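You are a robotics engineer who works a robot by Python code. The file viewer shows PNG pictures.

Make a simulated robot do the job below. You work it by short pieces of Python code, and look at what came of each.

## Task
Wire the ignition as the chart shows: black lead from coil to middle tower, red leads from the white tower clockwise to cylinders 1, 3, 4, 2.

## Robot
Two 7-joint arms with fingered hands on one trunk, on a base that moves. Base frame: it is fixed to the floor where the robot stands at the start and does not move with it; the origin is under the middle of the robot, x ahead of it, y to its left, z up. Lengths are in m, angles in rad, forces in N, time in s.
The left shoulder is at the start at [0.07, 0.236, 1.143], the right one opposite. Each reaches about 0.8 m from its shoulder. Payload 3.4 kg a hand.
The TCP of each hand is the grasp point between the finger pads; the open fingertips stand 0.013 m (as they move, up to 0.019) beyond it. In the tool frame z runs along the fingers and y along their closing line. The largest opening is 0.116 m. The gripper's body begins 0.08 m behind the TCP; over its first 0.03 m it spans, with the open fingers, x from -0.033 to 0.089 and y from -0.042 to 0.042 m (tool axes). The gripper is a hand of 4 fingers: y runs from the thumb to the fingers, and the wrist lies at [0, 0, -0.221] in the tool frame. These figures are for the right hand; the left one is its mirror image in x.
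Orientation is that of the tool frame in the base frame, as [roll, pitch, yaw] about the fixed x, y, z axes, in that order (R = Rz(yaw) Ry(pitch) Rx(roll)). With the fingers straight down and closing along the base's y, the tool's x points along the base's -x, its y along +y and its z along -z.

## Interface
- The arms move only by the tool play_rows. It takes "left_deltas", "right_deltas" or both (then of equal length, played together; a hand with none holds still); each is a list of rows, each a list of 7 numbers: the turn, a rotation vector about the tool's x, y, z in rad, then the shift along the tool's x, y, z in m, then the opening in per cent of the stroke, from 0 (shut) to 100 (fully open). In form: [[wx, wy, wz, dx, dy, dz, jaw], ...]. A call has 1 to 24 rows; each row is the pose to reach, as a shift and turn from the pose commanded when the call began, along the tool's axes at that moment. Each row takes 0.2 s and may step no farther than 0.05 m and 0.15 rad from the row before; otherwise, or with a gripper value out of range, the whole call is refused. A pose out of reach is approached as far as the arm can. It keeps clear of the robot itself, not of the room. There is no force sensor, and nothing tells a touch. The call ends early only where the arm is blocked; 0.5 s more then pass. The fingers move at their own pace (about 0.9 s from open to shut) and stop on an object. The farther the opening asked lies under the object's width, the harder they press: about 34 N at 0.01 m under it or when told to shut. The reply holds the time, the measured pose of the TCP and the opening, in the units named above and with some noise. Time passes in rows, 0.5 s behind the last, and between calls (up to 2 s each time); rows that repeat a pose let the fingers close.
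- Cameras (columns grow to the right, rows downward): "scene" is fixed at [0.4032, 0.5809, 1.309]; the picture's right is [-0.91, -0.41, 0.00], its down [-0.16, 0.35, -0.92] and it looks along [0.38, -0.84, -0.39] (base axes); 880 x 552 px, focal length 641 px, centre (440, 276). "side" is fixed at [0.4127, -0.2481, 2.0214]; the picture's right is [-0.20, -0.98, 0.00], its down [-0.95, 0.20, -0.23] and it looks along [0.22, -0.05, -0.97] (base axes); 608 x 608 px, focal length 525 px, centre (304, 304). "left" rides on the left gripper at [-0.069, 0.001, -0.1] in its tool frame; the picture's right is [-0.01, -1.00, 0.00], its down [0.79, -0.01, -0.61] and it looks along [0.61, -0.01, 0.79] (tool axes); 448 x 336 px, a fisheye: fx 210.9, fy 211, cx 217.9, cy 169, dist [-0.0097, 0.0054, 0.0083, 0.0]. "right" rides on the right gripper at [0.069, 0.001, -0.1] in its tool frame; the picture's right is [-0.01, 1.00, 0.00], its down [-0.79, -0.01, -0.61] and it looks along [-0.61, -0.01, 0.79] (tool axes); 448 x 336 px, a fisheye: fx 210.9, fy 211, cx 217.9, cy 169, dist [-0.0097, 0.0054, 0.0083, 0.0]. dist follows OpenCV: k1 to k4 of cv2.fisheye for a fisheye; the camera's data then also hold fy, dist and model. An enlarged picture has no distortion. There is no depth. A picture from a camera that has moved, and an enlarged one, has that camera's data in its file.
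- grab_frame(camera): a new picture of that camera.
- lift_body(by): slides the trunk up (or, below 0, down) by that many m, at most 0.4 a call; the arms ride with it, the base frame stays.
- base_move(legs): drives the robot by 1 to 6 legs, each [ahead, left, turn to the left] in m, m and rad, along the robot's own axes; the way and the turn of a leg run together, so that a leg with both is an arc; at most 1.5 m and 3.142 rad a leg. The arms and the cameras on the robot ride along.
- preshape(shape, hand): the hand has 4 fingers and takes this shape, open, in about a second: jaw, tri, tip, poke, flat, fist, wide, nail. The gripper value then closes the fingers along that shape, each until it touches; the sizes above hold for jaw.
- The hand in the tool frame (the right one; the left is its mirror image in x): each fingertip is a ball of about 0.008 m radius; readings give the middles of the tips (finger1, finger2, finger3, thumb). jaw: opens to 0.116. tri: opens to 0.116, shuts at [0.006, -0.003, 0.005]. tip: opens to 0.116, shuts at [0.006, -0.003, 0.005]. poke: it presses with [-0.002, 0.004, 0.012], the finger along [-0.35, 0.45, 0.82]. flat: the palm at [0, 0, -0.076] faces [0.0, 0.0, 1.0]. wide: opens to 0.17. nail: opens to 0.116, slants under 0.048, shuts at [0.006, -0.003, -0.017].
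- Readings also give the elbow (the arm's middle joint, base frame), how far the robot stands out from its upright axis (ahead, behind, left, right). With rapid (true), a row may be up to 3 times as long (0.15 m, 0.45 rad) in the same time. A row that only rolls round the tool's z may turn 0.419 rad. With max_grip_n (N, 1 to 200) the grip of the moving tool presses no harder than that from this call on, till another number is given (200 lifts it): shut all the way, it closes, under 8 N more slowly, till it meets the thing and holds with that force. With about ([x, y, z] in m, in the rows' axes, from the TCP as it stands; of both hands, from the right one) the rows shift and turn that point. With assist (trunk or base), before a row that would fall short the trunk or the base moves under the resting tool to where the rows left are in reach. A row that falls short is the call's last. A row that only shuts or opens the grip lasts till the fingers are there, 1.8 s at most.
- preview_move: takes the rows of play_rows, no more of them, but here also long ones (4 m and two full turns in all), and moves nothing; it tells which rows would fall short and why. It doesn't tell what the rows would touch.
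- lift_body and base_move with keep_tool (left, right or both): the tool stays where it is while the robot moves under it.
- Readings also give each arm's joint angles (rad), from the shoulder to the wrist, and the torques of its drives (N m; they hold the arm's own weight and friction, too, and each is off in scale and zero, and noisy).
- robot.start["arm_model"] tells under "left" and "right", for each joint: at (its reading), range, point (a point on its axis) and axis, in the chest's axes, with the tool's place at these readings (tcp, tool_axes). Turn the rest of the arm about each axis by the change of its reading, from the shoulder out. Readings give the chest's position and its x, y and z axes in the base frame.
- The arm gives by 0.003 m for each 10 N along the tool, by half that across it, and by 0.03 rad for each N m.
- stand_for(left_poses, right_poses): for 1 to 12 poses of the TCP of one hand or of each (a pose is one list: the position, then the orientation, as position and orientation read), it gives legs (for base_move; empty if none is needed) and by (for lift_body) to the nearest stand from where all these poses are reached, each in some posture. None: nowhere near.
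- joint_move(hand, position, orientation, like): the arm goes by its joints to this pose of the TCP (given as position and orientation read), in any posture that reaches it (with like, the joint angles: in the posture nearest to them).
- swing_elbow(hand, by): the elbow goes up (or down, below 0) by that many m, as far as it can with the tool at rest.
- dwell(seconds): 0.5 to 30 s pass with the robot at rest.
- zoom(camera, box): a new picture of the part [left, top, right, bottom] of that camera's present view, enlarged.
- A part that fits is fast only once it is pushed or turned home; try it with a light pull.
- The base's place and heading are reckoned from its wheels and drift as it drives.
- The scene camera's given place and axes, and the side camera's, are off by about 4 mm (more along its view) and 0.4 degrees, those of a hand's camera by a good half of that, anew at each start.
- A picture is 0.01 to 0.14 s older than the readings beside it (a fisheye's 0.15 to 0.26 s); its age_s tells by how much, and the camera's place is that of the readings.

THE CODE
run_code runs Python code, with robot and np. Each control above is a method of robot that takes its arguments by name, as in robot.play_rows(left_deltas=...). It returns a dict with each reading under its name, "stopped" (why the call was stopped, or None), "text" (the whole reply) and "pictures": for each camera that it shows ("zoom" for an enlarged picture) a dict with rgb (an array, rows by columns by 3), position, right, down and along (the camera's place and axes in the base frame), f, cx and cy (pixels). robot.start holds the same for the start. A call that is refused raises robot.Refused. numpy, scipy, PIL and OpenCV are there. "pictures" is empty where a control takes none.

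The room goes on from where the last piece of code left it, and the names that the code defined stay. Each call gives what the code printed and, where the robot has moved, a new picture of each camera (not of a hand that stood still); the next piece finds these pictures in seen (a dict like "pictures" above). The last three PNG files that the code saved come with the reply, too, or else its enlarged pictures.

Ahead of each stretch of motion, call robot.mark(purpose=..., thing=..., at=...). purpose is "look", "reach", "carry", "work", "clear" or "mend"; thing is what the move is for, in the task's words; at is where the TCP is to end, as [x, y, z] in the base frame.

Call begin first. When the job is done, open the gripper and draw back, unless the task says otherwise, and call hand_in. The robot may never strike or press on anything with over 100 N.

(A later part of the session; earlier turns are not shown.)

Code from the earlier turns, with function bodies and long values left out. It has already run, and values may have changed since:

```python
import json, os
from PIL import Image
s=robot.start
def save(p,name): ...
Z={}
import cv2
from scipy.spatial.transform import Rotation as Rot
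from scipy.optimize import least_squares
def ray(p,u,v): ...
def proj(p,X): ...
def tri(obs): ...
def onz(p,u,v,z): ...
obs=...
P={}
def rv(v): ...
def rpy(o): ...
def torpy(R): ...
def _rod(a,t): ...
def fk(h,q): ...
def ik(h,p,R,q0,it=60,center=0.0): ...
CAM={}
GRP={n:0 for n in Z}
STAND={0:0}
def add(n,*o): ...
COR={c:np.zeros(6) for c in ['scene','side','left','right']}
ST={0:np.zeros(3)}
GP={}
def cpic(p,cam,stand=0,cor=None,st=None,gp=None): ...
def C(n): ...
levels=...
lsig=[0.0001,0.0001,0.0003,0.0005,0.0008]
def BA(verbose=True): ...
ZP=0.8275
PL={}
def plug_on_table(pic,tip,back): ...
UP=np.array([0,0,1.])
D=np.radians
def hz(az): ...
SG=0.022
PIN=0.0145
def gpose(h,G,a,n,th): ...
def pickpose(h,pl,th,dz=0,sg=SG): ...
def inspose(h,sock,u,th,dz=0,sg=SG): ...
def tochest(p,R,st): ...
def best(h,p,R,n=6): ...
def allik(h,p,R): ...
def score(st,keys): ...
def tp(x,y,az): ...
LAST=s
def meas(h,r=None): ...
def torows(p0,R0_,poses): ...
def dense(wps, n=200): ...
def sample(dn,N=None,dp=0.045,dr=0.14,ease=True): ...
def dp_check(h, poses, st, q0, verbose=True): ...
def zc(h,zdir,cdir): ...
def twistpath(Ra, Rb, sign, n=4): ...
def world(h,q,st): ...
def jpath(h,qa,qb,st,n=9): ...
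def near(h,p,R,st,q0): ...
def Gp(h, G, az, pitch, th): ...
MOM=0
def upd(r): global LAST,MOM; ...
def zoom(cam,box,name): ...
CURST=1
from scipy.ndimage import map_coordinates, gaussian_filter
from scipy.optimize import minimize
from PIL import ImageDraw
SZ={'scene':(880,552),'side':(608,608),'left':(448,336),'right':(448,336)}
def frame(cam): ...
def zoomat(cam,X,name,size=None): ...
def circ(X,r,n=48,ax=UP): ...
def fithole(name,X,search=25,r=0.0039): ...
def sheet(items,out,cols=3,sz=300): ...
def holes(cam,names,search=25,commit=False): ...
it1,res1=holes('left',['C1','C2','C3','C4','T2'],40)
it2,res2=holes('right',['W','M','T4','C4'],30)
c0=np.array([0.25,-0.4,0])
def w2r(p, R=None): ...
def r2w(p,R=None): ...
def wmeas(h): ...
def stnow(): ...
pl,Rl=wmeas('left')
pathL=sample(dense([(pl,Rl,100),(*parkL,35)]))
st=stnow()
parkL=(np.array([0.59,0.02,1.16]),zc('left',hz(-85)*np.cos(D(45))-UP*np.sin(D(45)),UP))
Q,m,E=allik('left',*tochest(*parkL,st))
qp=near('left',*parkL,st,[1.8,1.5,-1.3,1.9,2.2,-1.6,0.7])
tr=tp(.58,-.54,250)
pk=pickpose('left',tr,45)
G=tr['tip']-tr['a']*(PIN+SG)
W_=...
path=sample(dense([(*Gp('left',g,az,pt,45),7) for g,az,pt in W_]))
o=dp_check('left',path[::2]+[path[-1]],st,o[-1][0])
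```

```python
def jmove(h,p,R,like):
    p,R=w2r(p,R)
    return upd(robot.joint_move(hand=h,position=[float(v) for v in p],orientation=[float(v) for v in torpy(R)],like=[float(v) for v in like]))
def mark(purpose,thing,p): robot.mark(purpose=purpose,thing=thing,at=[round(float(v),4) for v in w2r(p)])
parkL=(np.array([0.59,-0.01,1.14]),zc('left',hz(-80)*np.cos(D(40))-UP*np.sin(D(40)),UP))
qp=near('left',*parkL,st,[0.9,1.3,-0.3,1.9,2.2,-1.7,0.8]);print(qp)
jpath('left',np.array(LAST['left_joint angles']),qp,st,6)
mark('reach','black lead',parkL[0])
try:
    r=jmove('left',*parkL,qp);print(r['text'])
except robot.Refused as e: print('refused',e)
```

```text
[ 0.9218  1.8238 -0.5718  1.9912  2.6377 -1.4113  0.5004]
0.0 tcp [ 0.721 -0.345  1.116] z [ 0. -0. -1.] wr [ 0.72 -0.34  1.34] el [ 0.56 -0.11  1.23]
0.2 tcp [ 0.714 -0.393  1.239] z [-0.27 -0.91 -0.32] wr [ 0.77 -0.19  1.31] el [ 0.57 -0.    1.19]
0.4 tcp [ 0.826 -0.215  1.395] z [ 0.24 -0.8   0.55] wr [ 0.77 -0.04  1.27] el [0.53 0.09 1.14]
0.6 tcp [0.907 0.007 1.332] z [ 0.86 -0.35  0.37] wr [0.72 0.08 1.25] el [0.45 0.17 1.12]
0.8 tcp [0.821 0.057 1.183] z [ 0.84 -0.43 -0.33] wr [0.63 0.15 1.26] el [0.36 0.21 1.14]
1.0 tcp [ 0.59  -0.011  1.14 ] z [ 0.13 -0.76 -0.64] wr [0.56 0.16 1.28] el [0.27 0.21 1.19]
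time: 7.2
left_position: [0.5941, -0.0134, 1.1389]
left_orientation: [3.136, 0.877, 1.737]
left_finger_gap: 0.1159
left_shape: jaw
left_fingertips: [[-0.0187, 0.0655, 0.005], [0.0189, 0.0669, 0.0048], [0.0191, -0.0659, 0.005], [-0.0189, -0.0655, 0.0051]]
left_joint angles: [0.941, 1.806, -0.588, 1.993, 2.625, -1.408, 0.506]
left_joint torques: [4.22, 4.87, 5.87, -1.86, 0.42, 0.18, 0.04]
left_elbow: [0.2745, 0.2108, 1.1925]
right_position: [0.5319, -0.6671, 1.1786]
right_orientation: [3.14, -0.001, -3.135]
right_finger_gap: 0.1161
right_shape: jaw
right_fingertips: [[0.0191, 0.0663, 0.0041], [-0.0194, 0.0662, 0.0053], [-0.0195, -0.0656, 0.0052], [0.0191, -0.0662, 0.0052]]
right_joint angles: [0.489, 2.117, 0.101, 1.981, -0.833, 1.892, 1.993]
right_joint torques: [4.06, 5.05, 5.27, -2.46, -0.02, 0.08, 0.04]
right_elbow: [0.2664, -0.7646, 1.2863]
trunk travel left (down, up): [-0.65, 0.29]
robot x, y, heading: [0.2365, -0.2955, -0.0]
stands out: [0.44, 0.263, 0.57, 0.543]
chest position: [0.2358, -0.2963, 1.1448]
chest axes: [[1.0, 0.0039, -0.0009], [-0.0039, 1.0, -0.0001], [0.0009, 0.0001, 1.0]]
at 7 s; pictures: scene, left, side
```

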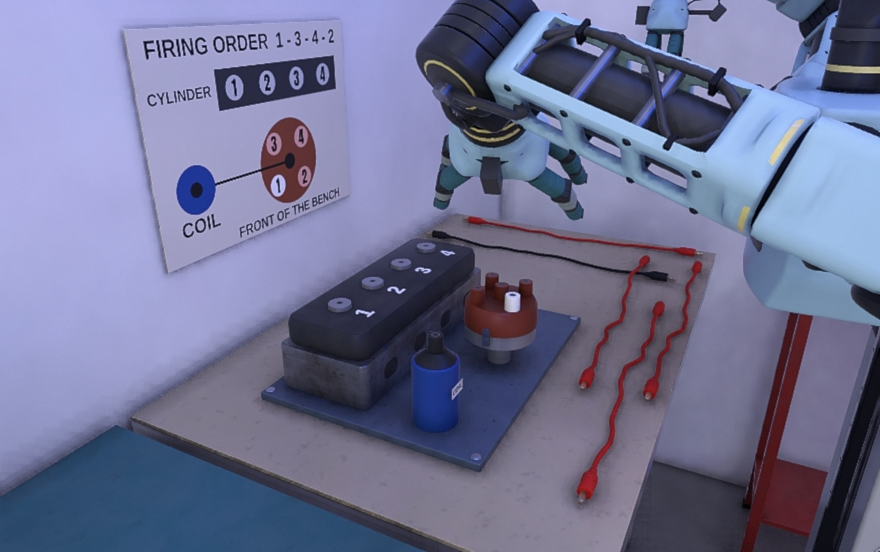

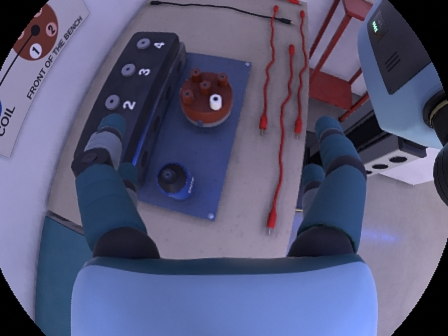

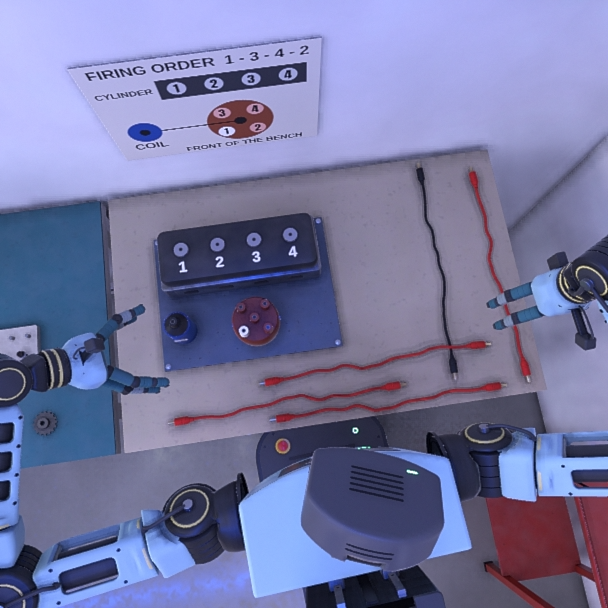

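```python
it,res=holes('left',['W','M','T2','T3','T4','COIL','C2','C3','C4'],12)
sheet(it,'sheet.png')
p0,R0_=meas('left',s)
def ontoolplane(pic,u,v,p0,R,yy=0):
    o,d=ray(C(pic),u,v);o=R.T@(o-p0);d=R.T@d;return o+d*(yy-o[1])/d[1]
for uv in [(687,90),(685,125),(668,124),(536,92),(549,110),(563,100),(553,74),(570,70),(600,75),(594,131),(662,138),(605,50),(668,52)]:
    print(uv,ontoolplane('scene',*uv,p0,R0_))
```

```text
l2_W [238.7 254.8] [14.1 12.3] 9.82
l2_M [244.4 262.1] [12.7 11.8] 7.98
l2_T2 [234.9 259.6] [11.8 11.3] 7.93
l2_T3 [254.1 262.7] [13.3 11.9] 9.01
l2_T4 [249.4 266. ] [11.8 11.5] 7.68
l2_COIL [229.4 211.7] [-10.2 -10. ] 1.53
l2_C2 [276.9 266.9] [13.4 10.7] 8.14
l2_C3 [278.  278.5] [12.  11.4] 7.03
l2_C4 [271.3 283. ] [ 9.8 10.7] 6.47
(687, 90) [ 0.047   0.     -0.1191]
(685, 125) [ 0.0497  0.     -0.0883]
(668, 124) [ 0.035   0.     -0.0882]
(536, 92) [-0.0916  0.     -0.1102]
(549, 110) [-0.0775  0.     -0.0938]
(563, 100) [-0.0643  0.     -0.1041]
(553, 74) [-0.0759  0.     -0.1277]
(570, 70) [-0.0597  0.     -0.132 ]
(600, 75) [-0.0312  0.     -0.1287]
(594, 131) [-0.0318  0.     -0.0768]
(662, 138) [ 0.0314  0.     -0.0751]
(605, 50) [-0.0288  0.     -0.1508]
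(668, 52) [ 0.0266  0.     -0.1506]
at 7 s; pictures: sheet.png
```

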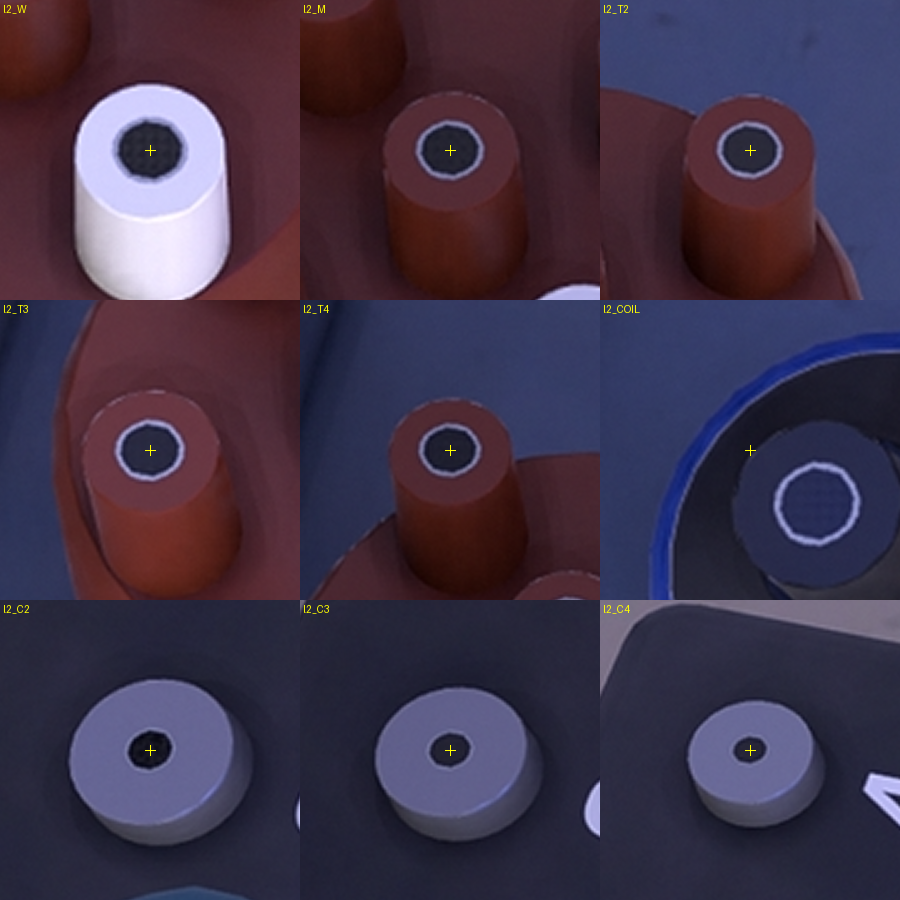

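```python
for n,o in res:
    if n=='COIL':
        uv,d,sc=fithole(o[0],P[n],25);o=(o[0],*uv);print(d,sc)
    add(n,o)
BA();print(GP)
def remeasure():
    global ZP
    ZP=float(np.mean([P[k][2] for k in levels[4]]))
    PL['Kf']=plug_on_table('s_p2',(111,138),(137,270));PL['Df']=plug_on_table('s_p2',(430,162),(464,291))
    PL['Kn']=plug_on_table('s_p1',(95,364),(70,210));PL['Dn']=plug_on_table('s_p1',(543,379),(501,227))
    PL['Ar']=plug_on_table('s_p1',(312,145),(162,158));PL['Cr']=plug_on_table('s_p1',(410,394),(254,415))
    PL['Al']=plug_on_table('s_p3',(110,206),(264,177));PL['Cl']=plug_on_table('s_p3',(177,425),(334,403))
    PL['Br']=plug_on_table('s_p4',(408,236),(253,261));PL['Bl']=plug_on_table('l_Bl',(91,216),(284,226))
remeasure();print(ZP,PL['Kf'])
```

```text
[16.546  11.4894] 9.142676742192435
cost 22.177614660889155
scene [-0.0013  0.0023  0.0045 -0.0081  0.0011  0.0007]
side [-0.0006 -0.0018  0.0026 -0.0015  0.     -0.0025]
left [-0.0036  0.0012  0.0002 -0.0001 -0.0054 -0.0002]
right [ 0.0004 -0.0011  0.0053 -0.0007 -0.0012 -0.0014]
{0: array([0., 0., 0.]), 1: array([-0.0029,  0.0045,  0.0015])}
W [ 0.6304 -0.1649  0.947 ]
T3 [ 0.681  -0.1678  0.947 ]
T4 [ 0.6782 -0.2184  0.947 ]
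T2 [ 0.6276 -0.2156  0.947 ]
M [ 0.6543 -0.1916  0.947 ]
C1 [ 0.8341 -0.0619  0.9412]
C2 [ 0.8295 -0.1415  0.9411]
C3 [ 0.8251 -0.2211  0.9411]
C4 [ 0.8206 -0.3007  0.9411]
COIL [ 0.6787 -0.0235  0.947 ]
Kn_tip [ 0.4482 -0.6048  0.8266]
Kn_back [ 0.5059 -0.6111  0.8249]
Dn_tip [ 0.4098 -0.7661  0.8262]
Dn_back [ 0.4675 -0.7676  0.8256]
Kf_tip [ 0.9861 -0.6547  0.8261]
Kf_back [ 0.9273 -0.651   0.8261]
Df_tip [ 0.9502 -0.7801  0.8261]
Df_back [ 0.8914 -0.7782  0.8265]
Al_tip [ 0.528  -0.166   0.8262]
Cl_tip [ 0.4451 -0.1758  0.8261]
corner_nr [ 0.3859 -0.8037  0.8175]
corner_fr [ 0.9909 -0.8372  0.8176]
S_fl [0.6065 0.0257 0.8305]
S_fr [ 0.5848 -0.3623  0.8303]
Bl_tip [0.4829 0.046  0.8263]
Br_tip [ 0.462  -0.4957  0.8263]
Cr_tip [ 0.4144 -0.7163  0.8263]
[]
{('left', 0): array([-0.0002, -0.0001, -0.0001, -0.0001,  0.0006, -0.    ]), ('right', 0): array([ 0.0001,  0.0001,  0.    ,  0.0008, -0.0005,  0.    ]), ('left', 1): array([-0.0002, -0.0001, -0.0002, -0.001 ,  0.0006,  0.001 ]), ('right', 1): array([-0.0001, -0.0001, -0.0001, -0.0011,  0.0003,  0.    ]), ('left', 2): array([ 0.0003,  0.0002,  0.0006, -0.0009, -0.0048,  0.0005])}
0.8262417023852081 {'tip': array([ 0.9862, -0.655 ,  0.8262]), 'a': array([ 0.9975, -0.0709,  0.    ]), 'L': np.float64(0.05913367417289454), 'az': np.float64(-4.068199363765726)}
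at 7 s; pictures: none, as the robot has not moved
```

```python
GSIG=np.array([.0007,.0007,.0007,.003,.003,.003])
def BA(verbose=True,show=None):
    names=list(obs);cams=list(COR);stands=[k for k in sorted(set(STAND.values())) if k>0]
    gps=sorted({(CAM[o[0]],GRP[o[0]]) for n in names for o in obs[n] if CAM[o[0]] in('left','right')})
    for k in stands: ST.setdefault(k,np.zeros(3))
    for n in names:
        if n not in P: P[n]=tri([(C(a),u,v) for a,u,v in obs[n]])[0]
    x0=np.concatenate([COR[c] for c in cams]+[ST[k] for k in stands]+[GP.get(g,np.zeros(6)) for g in gps]+[P[n] for n in names])
    def unpack(x):
        i=0;cor={};st={0:np.zeros(3)};gp={};pp={}
        for c in cams: cor[c]=x[i:i+6];i+=6
        for k in stands: st[k]=x[i:i+3];i+=3
        for g in gps: gp[g]=x[i:i+6];i+=6
        for n in names: pp[n]=x[i:i+3];i+=3
        return cor,st,gp,pp
    pics=sorted({o[0] for n in names for o in obs[n]});cache={}
    def cp_(a,cor,st,gp):
        g=gp.get((CAM[a],GRP[a]));key=(cor[CAM[a]].tobytes(),st[STAND[GRP[a]]].tobytes(),None if g is None else g.tobytes())
        if a not in cache or cache[a][0]!=key: cache[a]=(key,cpic(Z[a],CAM[a],STAND[GRP[a]],cor,st,g))
        return cache[a][1]
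    def res(x,lab=False):
        cor,st,gp,pp=unpack(x);r=[];L=[]
        cp={a:cp_(a,cor,st,gp) for a in pics}
        for n in names:
            sg=2.5 if('tip' in n or 'back' in n or 'corner' in n) else 0.8
            for a,u,v in obs[n]:
                e=(proj(cp[a],pp[n])-[u,v]);r+=list(e/sg);L.append((n,a,e.round(1)))
        for c in cams:
            k=1 if c in('scene','side') else 0.6
            r+=list(cor[c]/(k*np.array([.003,.003,.006,.005,.005,.005])))
        for k in stands: r+=list(st[k]/[.01,.01,.02])
        for g in gps: r+=list(gp[g]/GSIG)
        for l,sg in zip(levels,lsig):
            z=np.array([pp[n][2] for n in l]);r+=list((z-z.mean())/sg)
        return L if lab else np.array(r)
    o=least_squares(res,x0,x_scale=0.001,loss='soft_l1',f_scale=2,max_nfev=30)
    cor,st,gp,pp=unpack(o.x);COR.update(cor);ST.update(st);GP.update(gp);P.update(pp)
    if verbose:
        print('cost',o.cost)
        for c in cams:print(c,cor[c])
        print(ST)
        for n in (show or ['M','C1','Kf_tip']):print(n,pp[n])
        print([l for l in res(o.x,True) if np.abs(l[2]).max()>2.5])
def C(n,gp=True): return cpic(Z[n],CAM[n],STAND[GRP[n]],gp=GP.get((CAM[n],GRP[n])) if gp else None)
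BA();remeasure();print(ZP,PL['Kf'])
st=stnow()
pK,RK=pickpose('right',PL['Kf'],65)
pre=pK-0.06*RK[:,2]+UP*0.035
qpre=near('right',pre,RK,st,[0.6,0.94,-0.72,1.6,0.27,-0.66,2.47]);print(qpre)
mark('reach','black lead',pre)
r=jmove('right',pre,RK,qpre);print(r['text']);print(w2r(pre),torpy(w2r(pre,RK)[1]))
```

```text
cost 13.020872316053943
scene [-0.0009  0.0017  0.0035 -0.0079  0.0008  0.0009]
side [-0.0003 -0.0015  0.0002 -0.0009  0.0007 -0.0027]
left [-0.0027  0.001  -0.0008 -0.0007 -0.0044 -0.0005]
right [-0.0006 -0.0008  0.0038 -0.0007 -0.0012 -0.0012]
{0: array([0., 0., 0.]), 1: array([-0.0027,  0.0047,  0.001 ])}
M [ 0.6543 -0.1924  0.9475]
C1 [ 0.8344 -0.0625  0.9417]
Kf_tip [ 0.9871 -0.6566  0.8264]
[]
0.8264835978261004 {'tip': array([ 0.9872, -0.6569,  0.8265]), 'a': array([ 0.9975, -0.0711,  0.    ]), 'L': np.float64(0.05927651431453809), 'az': np.float64(-4.077946540380872)}
[ 0.5716  0.957  -0.6903  1.6263  0.2746 -0.653   2.4716]
time: 11.1
left_position: [0.595, -0.0135, 1.1393]
left_orientation: [3.137, 0.875, 1.741]
left_finger_gap: 0.1159
left_shape: jaw
left_fingertips: [[-0.0187, 0.0655, 0.005], [0.0189, 0.0669, 0.0048], [0.0191, -0.0659, 0.005], [-0.0189, -0.0655, 0.0051]]
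left_joint angles: [0.942, 1.808, -0.585, 1.991, 2.625, -1.412, 0.508]
left_joint torques: [4.74, 4.91, 5.59, -1.98, 0.51, 0.21, -0.06]
left_elbow: [0.276, 0.2087, 1.1906]
right_position: [0.9027, -0.6564, 0.9071]
right_orientation: [3.14, -1.133, -0.071]
right_finger_gap: 0.1162
right_shape: jaw
right_fingertips: [[0.0191, 0.0663, 0.0041], [-0.0194, 0.0662, 0.0053], [-0.0195, -0.0656, 0.0052], [0.0191, -0.0662, 0.0052]]
right_joint angles: [0.51, 0.939, -0.606, 1.651, 0.281, -0.674, 2.421]
right_joint torques: [12.48, 4.49, 7.79, 3.22, -0.29, 0.54, 0.06]
right_elbow: [0.4118, -0.7414, 1.0036]
trunk travel left (down, up): [-0.65, 0.29]
robot x, y, heading: [0.2365, -0.2955, -0.0]
stands out: [0.695, 0.263, 0.57, 0.522]
chest position: [0.2372, -0.2957, 1.1433]
chest axes: [[1.0, 0.004, -0.0019], [-0.004, 1.0, -0.0002], [0.0019, 0.0002, 1.0]]
[ 0.9025 -0.6561  0.9062] [ 3.1416 -1.1345 -0.0722]
at 11 s; pictures: scene, right, side
```

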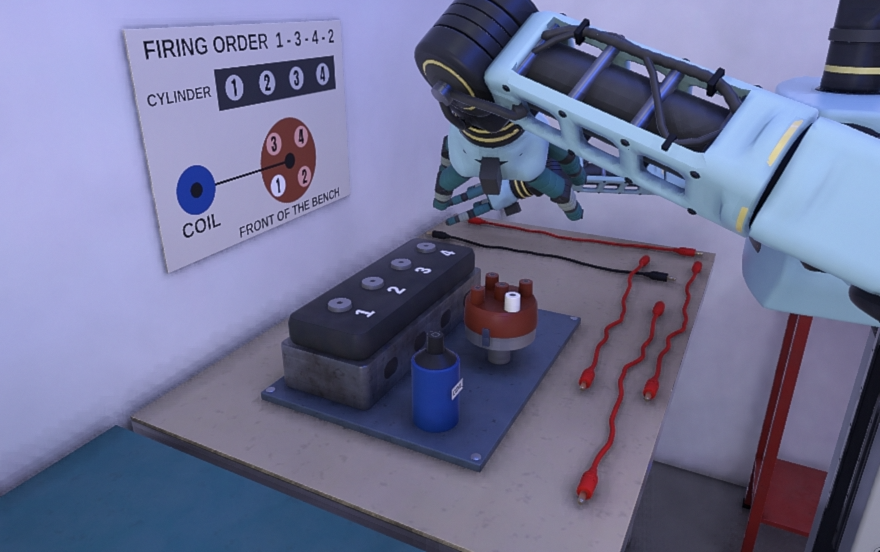

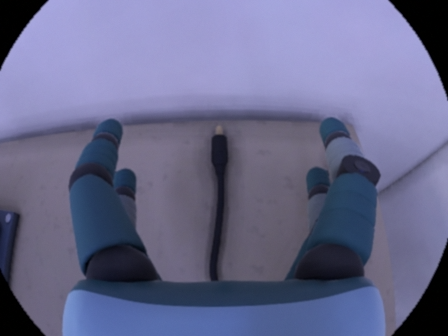

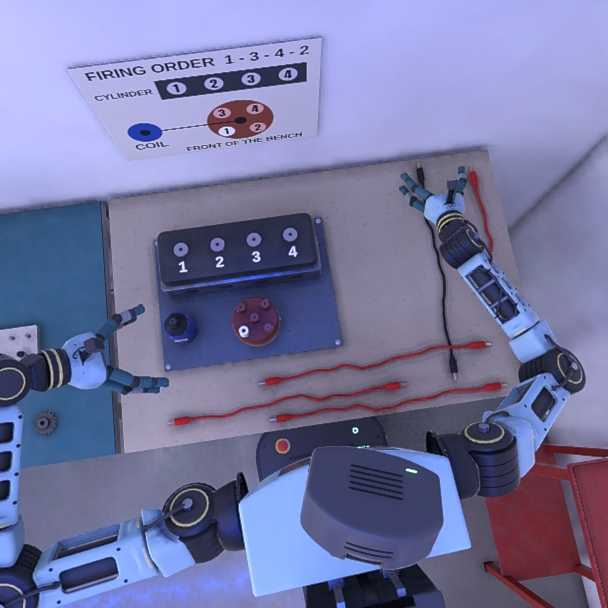

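```python
PROF={'pin':[(0,0.002),(0.0015,0.0034),(0.0145,0.0035)],'body':[(0.0145,0.0079),(0.0152,0.0085),(0.0435,0.0085),(0.0505,0.0055)],'rel':[(0.0505,0.0052),(0.0585,0.0043)]}
def sil(c,tip,a):
    out={}
    for k,pr in PROF.items():
        pts=np.vstack([proj(c,circ(tip-a*s_,r_,36,a)) for s_,r_ in pr]).astype(np.float32)
        out[k]=cv2.convexHull(pts)[:,0,:]
    return out
def over(name,plugs=(),pts=(),rings=(),balls=(),out=None,scale=2,gain=1.0,cam=None,crop=None):
    c=cam or C(name);im=Image.fromarray(np.clip(255*(Z[name]['rgb']/255.)**(1/gain),0,255).astype(np.uint8));im=im.resize((im.width*scale,im.height*scale),Image.BICUBIC);d=ImageDraw.Draw(im)
    for tip,a in plugs:
        for k,hh in sil(c,tip,a).items(): d.line([tuple(q*scale) for q in np.vstack([hh,hh[:1]])],fill='lime')
    for X in pts:
        u,v=proj(c,X)*scale;d.line([u-6,v,u+6,v],fill='yellow');d.line([u,v-6,u,v+6],fill='yellow')
    for X,r_ in rings:
        q=proj(c,circ(X,r_))*scale;d.line([tuple(k) for k in np.vstack([q,q[:1]])],fill='cyan')
    for X in balls:
        ax=X-c['position'];q=proj(c,circ(X,0.008,ax=ax/np.linalg.norm(ax)))*scale;d.line([tuple(k) for k in np.vstack([q,q[:1]])],fill='orange')
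    if crop is not None: im=im.crop([int(k*scale) for k in crop])
    if out!='none': im.save(out or name+'_o.png')
    return im
def tips(h):
    p,R=wmeas(h);return np.array(LAST[h+'_fingertips'])@R.T+p
pl=PL['Kf'];mid=pl['tip']-pl['a']*0.03
zoomat('right',mid,'r3_Kf',90);zoomat('scene',mid+UP*0.03,'c3_Kf');zoom('right',[60,100,390,300],'r3_all')
over('r3_Kf',[(pl['tip'],pl['a'])],gain=1.4);over('c3_Kf',[(pl['tip'],pl['a'])],balls=tips('right'),scale=1,gain=1.3);over('r3_all',balls=tips('right'),gain=1.3)
```

```text
at 11 s; pictures: r3_Kf_o.png, c3_Kf_o.png, r3_all_o.png
```

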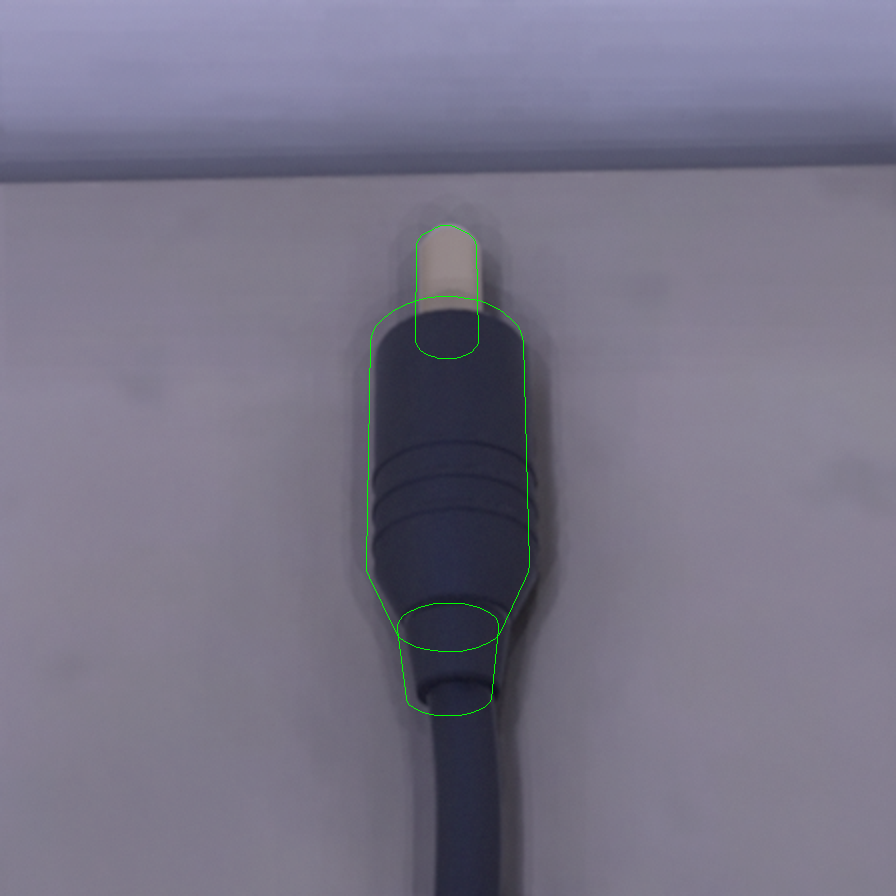

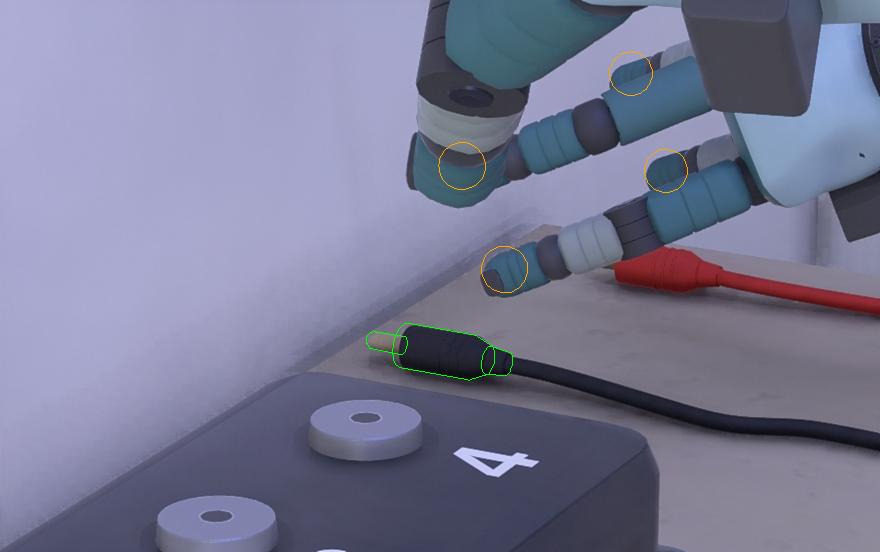

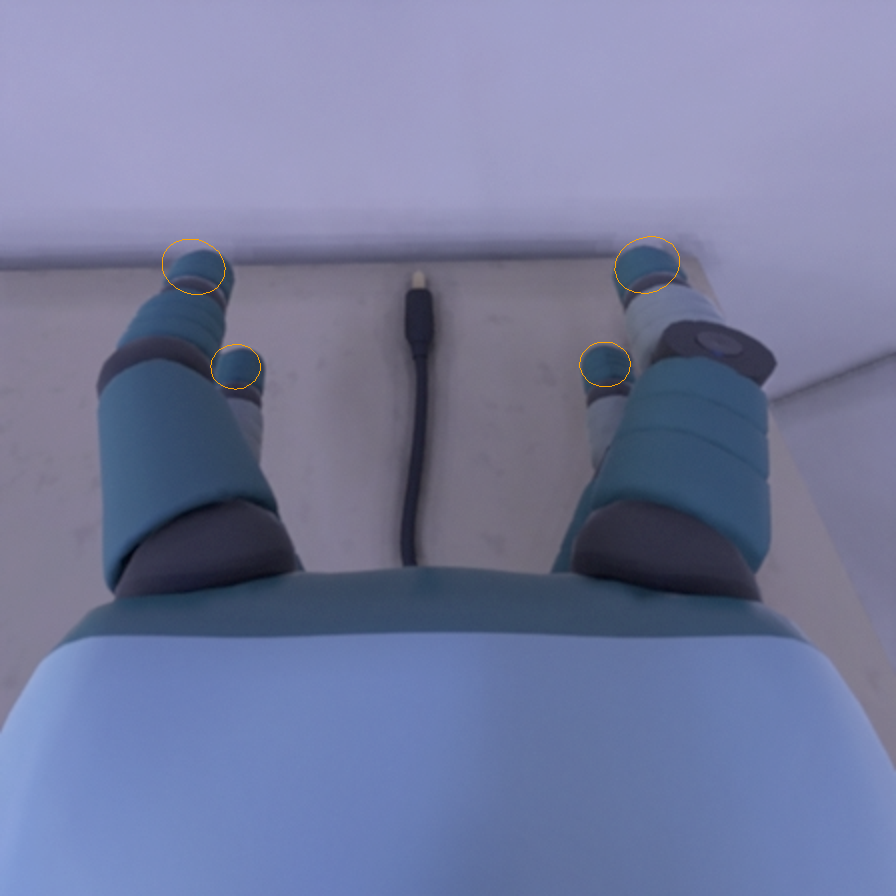

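```python
PIN=0.016
PROF={'pin':[(0,0.002),(0.0015,0.0034),(0.016,0.0035)],'body':[(0.016,0.0079),(0.0167,0.0085),(0.0445,0.0085),(0.051,0.0053)],'rel':[(0.051,0.005),(0.0585,0.0042)]}
JAW={'left':100,'right':100}
def brief(h):
    p,R=wmeas(h);print(h,'t',LAST['time'],'p',p,'rpy',torpy(R),'gap',LAST[h+'_finger_gap'],'q',np.array(LAST[h+'_joint angles']),'tq',LAST[h+'_joint torques'],'chest z',LAST['chest position'][2])
    print('  tips',LAST[h+'_fingertips'])
def play(paths,**kw):
    # paths: {hand:[(p,R,jaw),...]} in the true world frame; split into calls of at most 24 rows
    N=max(len(v) for v in paths.values());paths={h:list(v)+[v[-1]]*(N-len(v)) for h,v in paths.items()}
    nc=(N+23)//24;b=np.linspace(0,N,nc+1).round().astype(int);ref={h:wmeas(h) for h in paths}
    for i0,i1 in zip(b[:-1],b[1:]):
        r=upd(robot.play_rows(**{h+'_deltas':torows(*ref[h],v[i0:i1]) for h,v in paths.items()},**kw))
        ref={h:v[i1-1][:2] for h,v in paths.items()}
        for h,v in paths.items(): JAW[h]=v[i1-1][2]
        if r.get('stopped') or 'short' in r['text']: print(r['text']);break
    for h,v in paths.items():
        p,R=wmeas(h);print('err',p-v[-1][0],Rot.from_matrix(R@v[-1][1].T).as_rotvec());brief(h)
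    return r
pK,RK=pickpose('right',PL['Kf'],65,dz=0.0005)
p,R=wmeas('right');tgt=pK+UP*0.011-0.004*RK[:,2]
path=sample(dense([(p,R,100),(tgt,RK,30)]),N=5)
path=[(a,b,30) for a,b,c in path]
mark('reach','black lead',pK)
r=play({'right':path})
zoomat('right',mid,'r4_Kf',150);zoomat('scene',mid+UP*0.02,'c4_Kf')
over('r4_Kf',[(pl['tip'],pl['a'])],balls=tips('right'),gain=1.4);over('c4_Kf',[(pl['tip'],pl['a'])],balls=tips('right'),scale=1,gain=1.3)
```

```text
err [-0.0017  0.0005 -0.0011] [-0.0006  0.0015  0.0008]
right t 12.8 p [ 0.9474 -0.6537  0.8579] rpy [ 3.14  -1.133 -0.069] gap 0.0354 q [ 0.628  0.735 -0.668  1.297  0.25  -0.513  2.316] tq [14.87, 3.39, 6.74, 3.27, -0.22, 0.58, 0.1] chest z 1.1433
  tips [[0.0185, 0.0269, 0.005], [-0.0187, 0.027, 0.0054], [-0.0191, -0.027, 0.0047], [0.019, -0.0258, 0.0051]]
at 13 s; pictures: scene, right, side, c4_Kf.png, r4_Kf_o.png, c4_Kf_o.png
```

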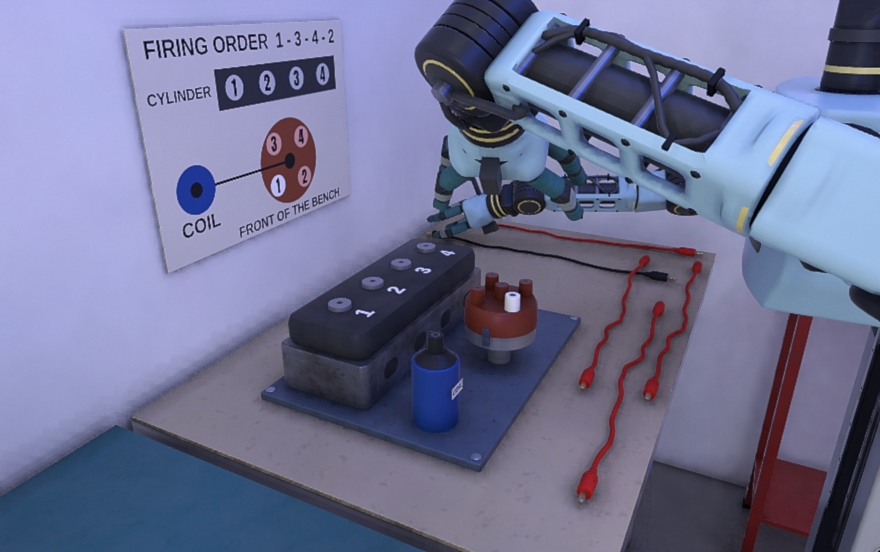

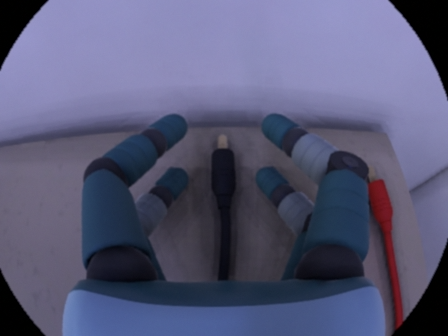

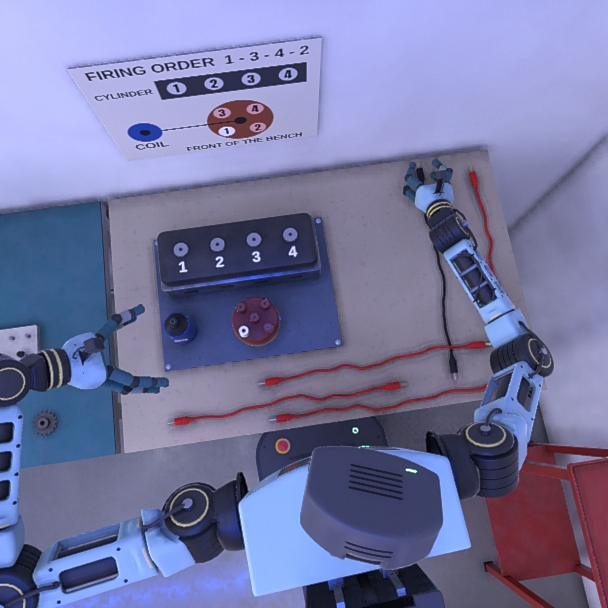

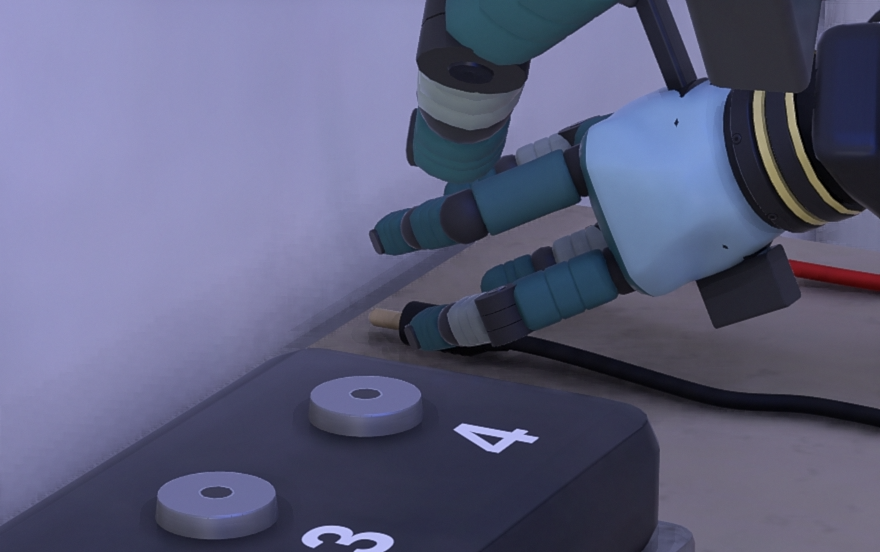

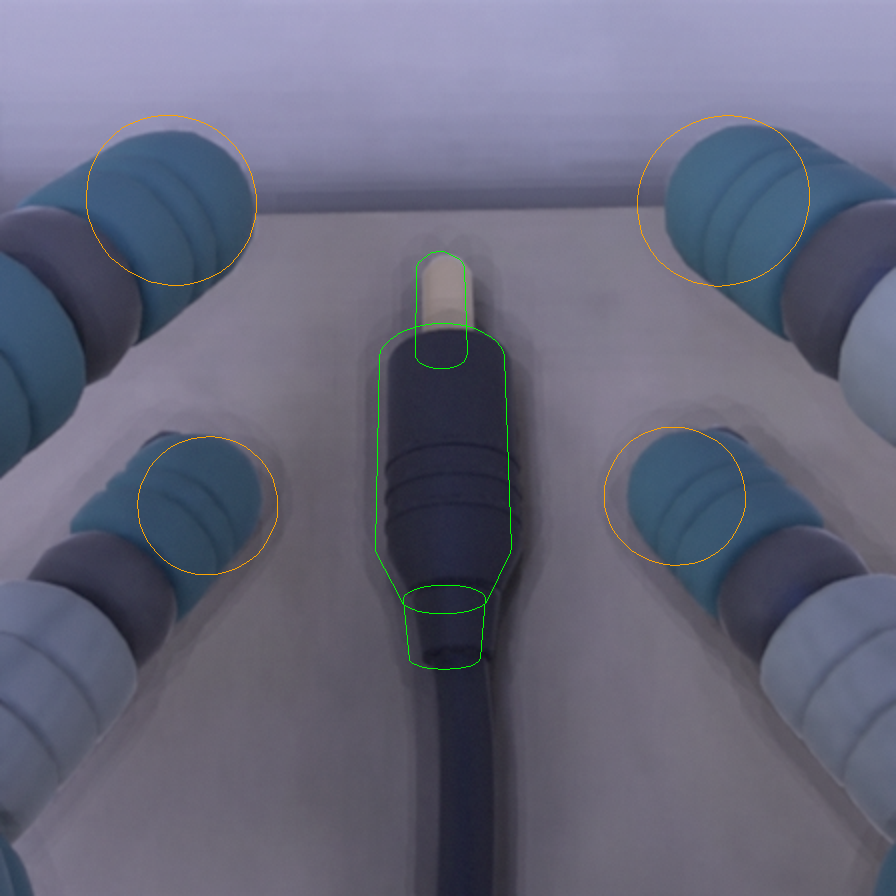

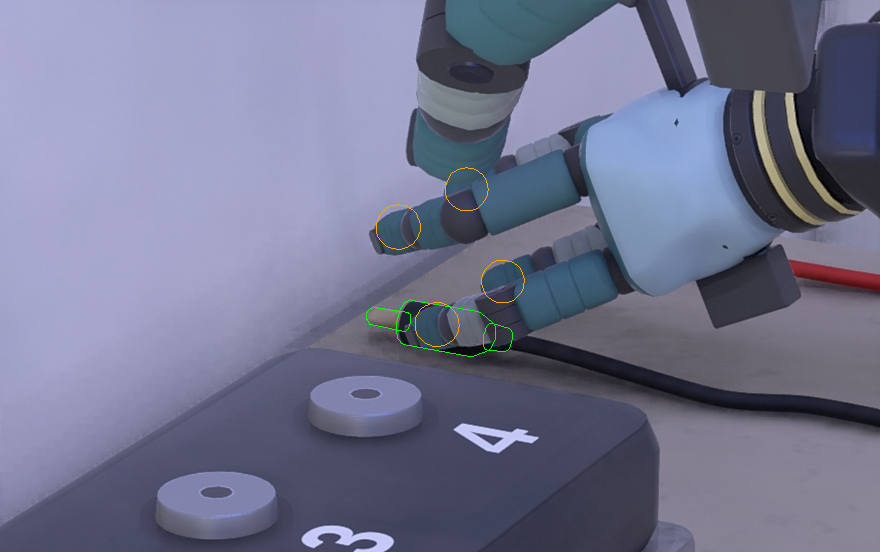

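```python
pK,RK=pickpose('right',PL['Kf'],65,dz=0.0008)
pK=pK+np.array([0,-0.0004,0])
p,R=wmeas('right')
path=[(p+(pK-p)*0.6,RK,30),(pK,RK,30),(pK,RK,24),(pK,RK,7),(pK,RK,7)]
r=play({'right':path})
zoomat('right',mid,'r5_Kf',150);zoomat('scene',mid+UP*0.02,'c5_Kf')
over('r5_Kf',[(pl['tip'],pl['a'])],balls=tips('right'),gain=1.4);over('c5_Kf',[(pl['tip'],pl['a'])],balls=tips('right'),scale=1,gain=1.3)
```

```text
err [0.0001 0.0017 0.0006] [-0.0006  0.0015 -0.0002]
right t 15.3 p [ 0.9528 -0.6532  0.8472] rpy [ 3.14  -1.133 -0.07 ] gap 0.0123 q [ 0.644  0.703 -0.675  1.227  0.244 -0.473  2.3  ] tq [14.75, 3.47, 6.43, 3.42, -0.17, 0.66, 0.05] chest z 1.1433
  tips [[0.0193, 0.0041, 0.0], [-0.0189, 0.0147, 0.0045], [-0.0188, -0.0138, 0.0035], [0.019, -0.0074, 0.0013]]
at 15 s; pictures: scene, right, side, c5_Kf.png, r5_Kf_o.png, c5_Kf_o.png
```

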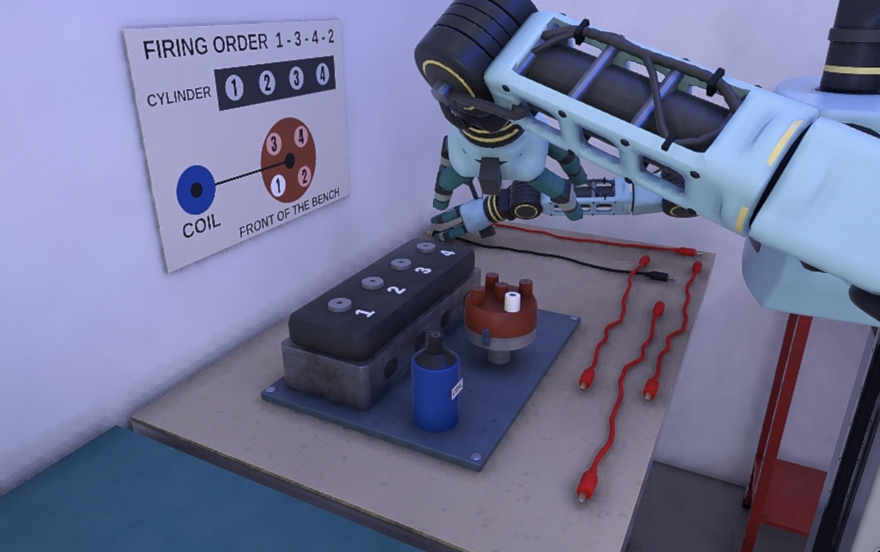

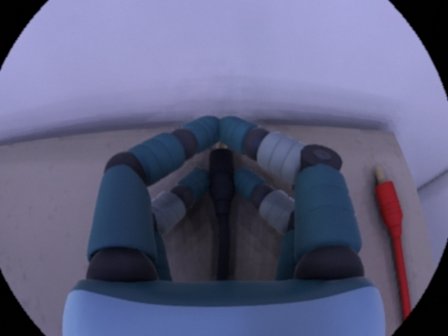

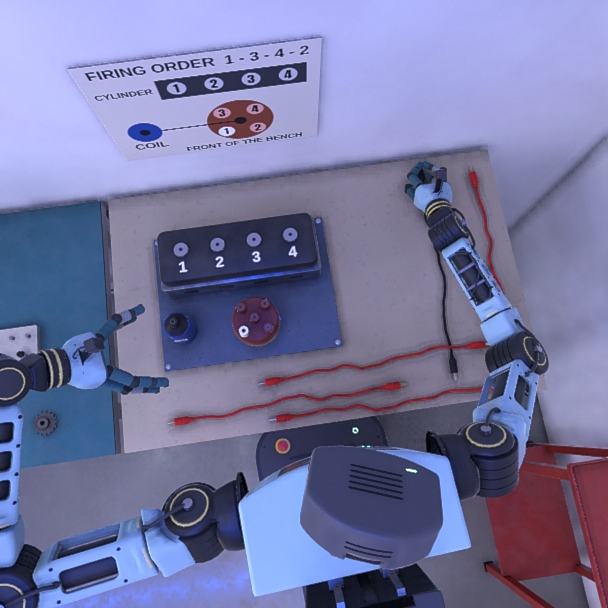

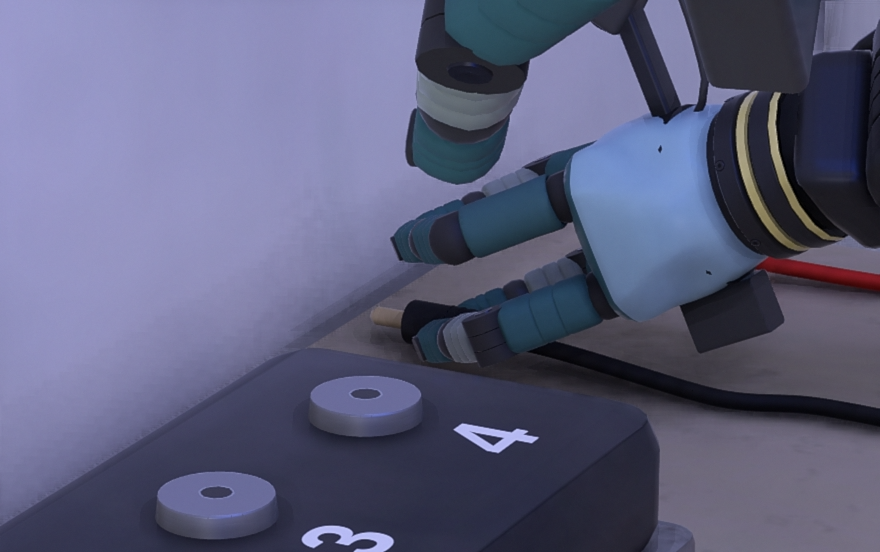

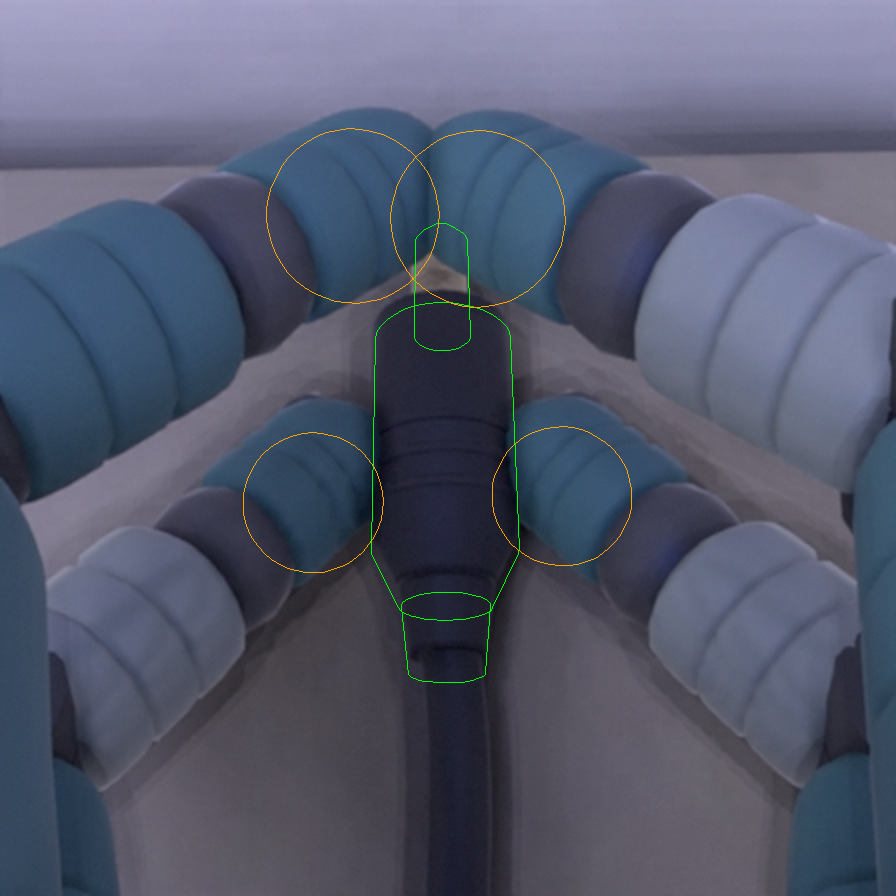

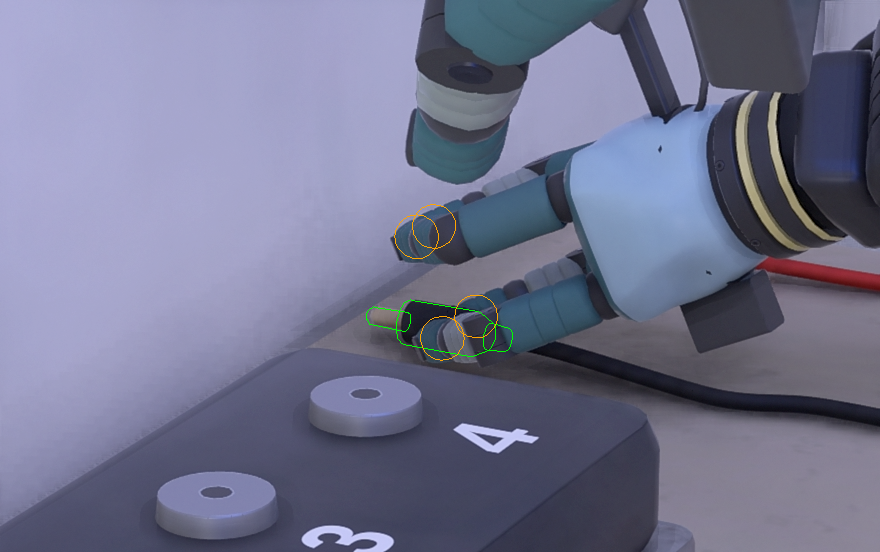

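```python
p,R=wmeas('right');pl=PL['Kf']
HT={'right':(R.T@(pl['tip']-p),R.T@pl['a'])};print(HT)
def held(h):
    p,R=wmeas(h);return p+R@HT[h][0],R@HT[h][1]
mark('carry','black lead',inspose('right','M',177,65,dz=0.03)[0])
path=[(p+np.array([-0.002*k,0,z]),R,7) for k,z in enumerate([0.008,0.025,0.048,0.06])]
r=play({'right':path})
t,a=held('right');mid=t-0.03*a
zoomat('right',mid,'r6_Kf',150);zoomat('scene',mid,'c6_Kf');zoomat('side',mid,'s6_Kf')
over('r6_Kf',[(t,a)],gain=1.4);over('c6_Kf',[(t,a)],scale=1,gain=1.3)
```

```text
{'right': (array([-0.0041,  0.0013,  0.04  ]), array([ 0.4239, -0.0002,  0.9057]))}
err [ 0.0011 -0.0013 -0.0011] [0. 0. 0.]
right t 16.7 p [ 0.9479 -0.6545  0.9061] rpy [ 3.14  -1.133 -0.07 ] gap 0.0123 q [ 0.686  0.812 -0.679  1.401  0.356 -0.613  2.281] tq [15.26, 4.53, 7.51, 3.38, -0.18, 0.68, 0.01] chest z 1.1432
  tips [[0.0193, 0.0041, 0.0], [-0.0189, 0.0147, 0.0045], [-0.0188, -0.0138, 0.0035], [0.019, -0.0074, 0.0013]]
at 17 s; pictures: scene, right, side, s6_Kf.png, r6_Kf_o.png, c6_Kf_o.png
```

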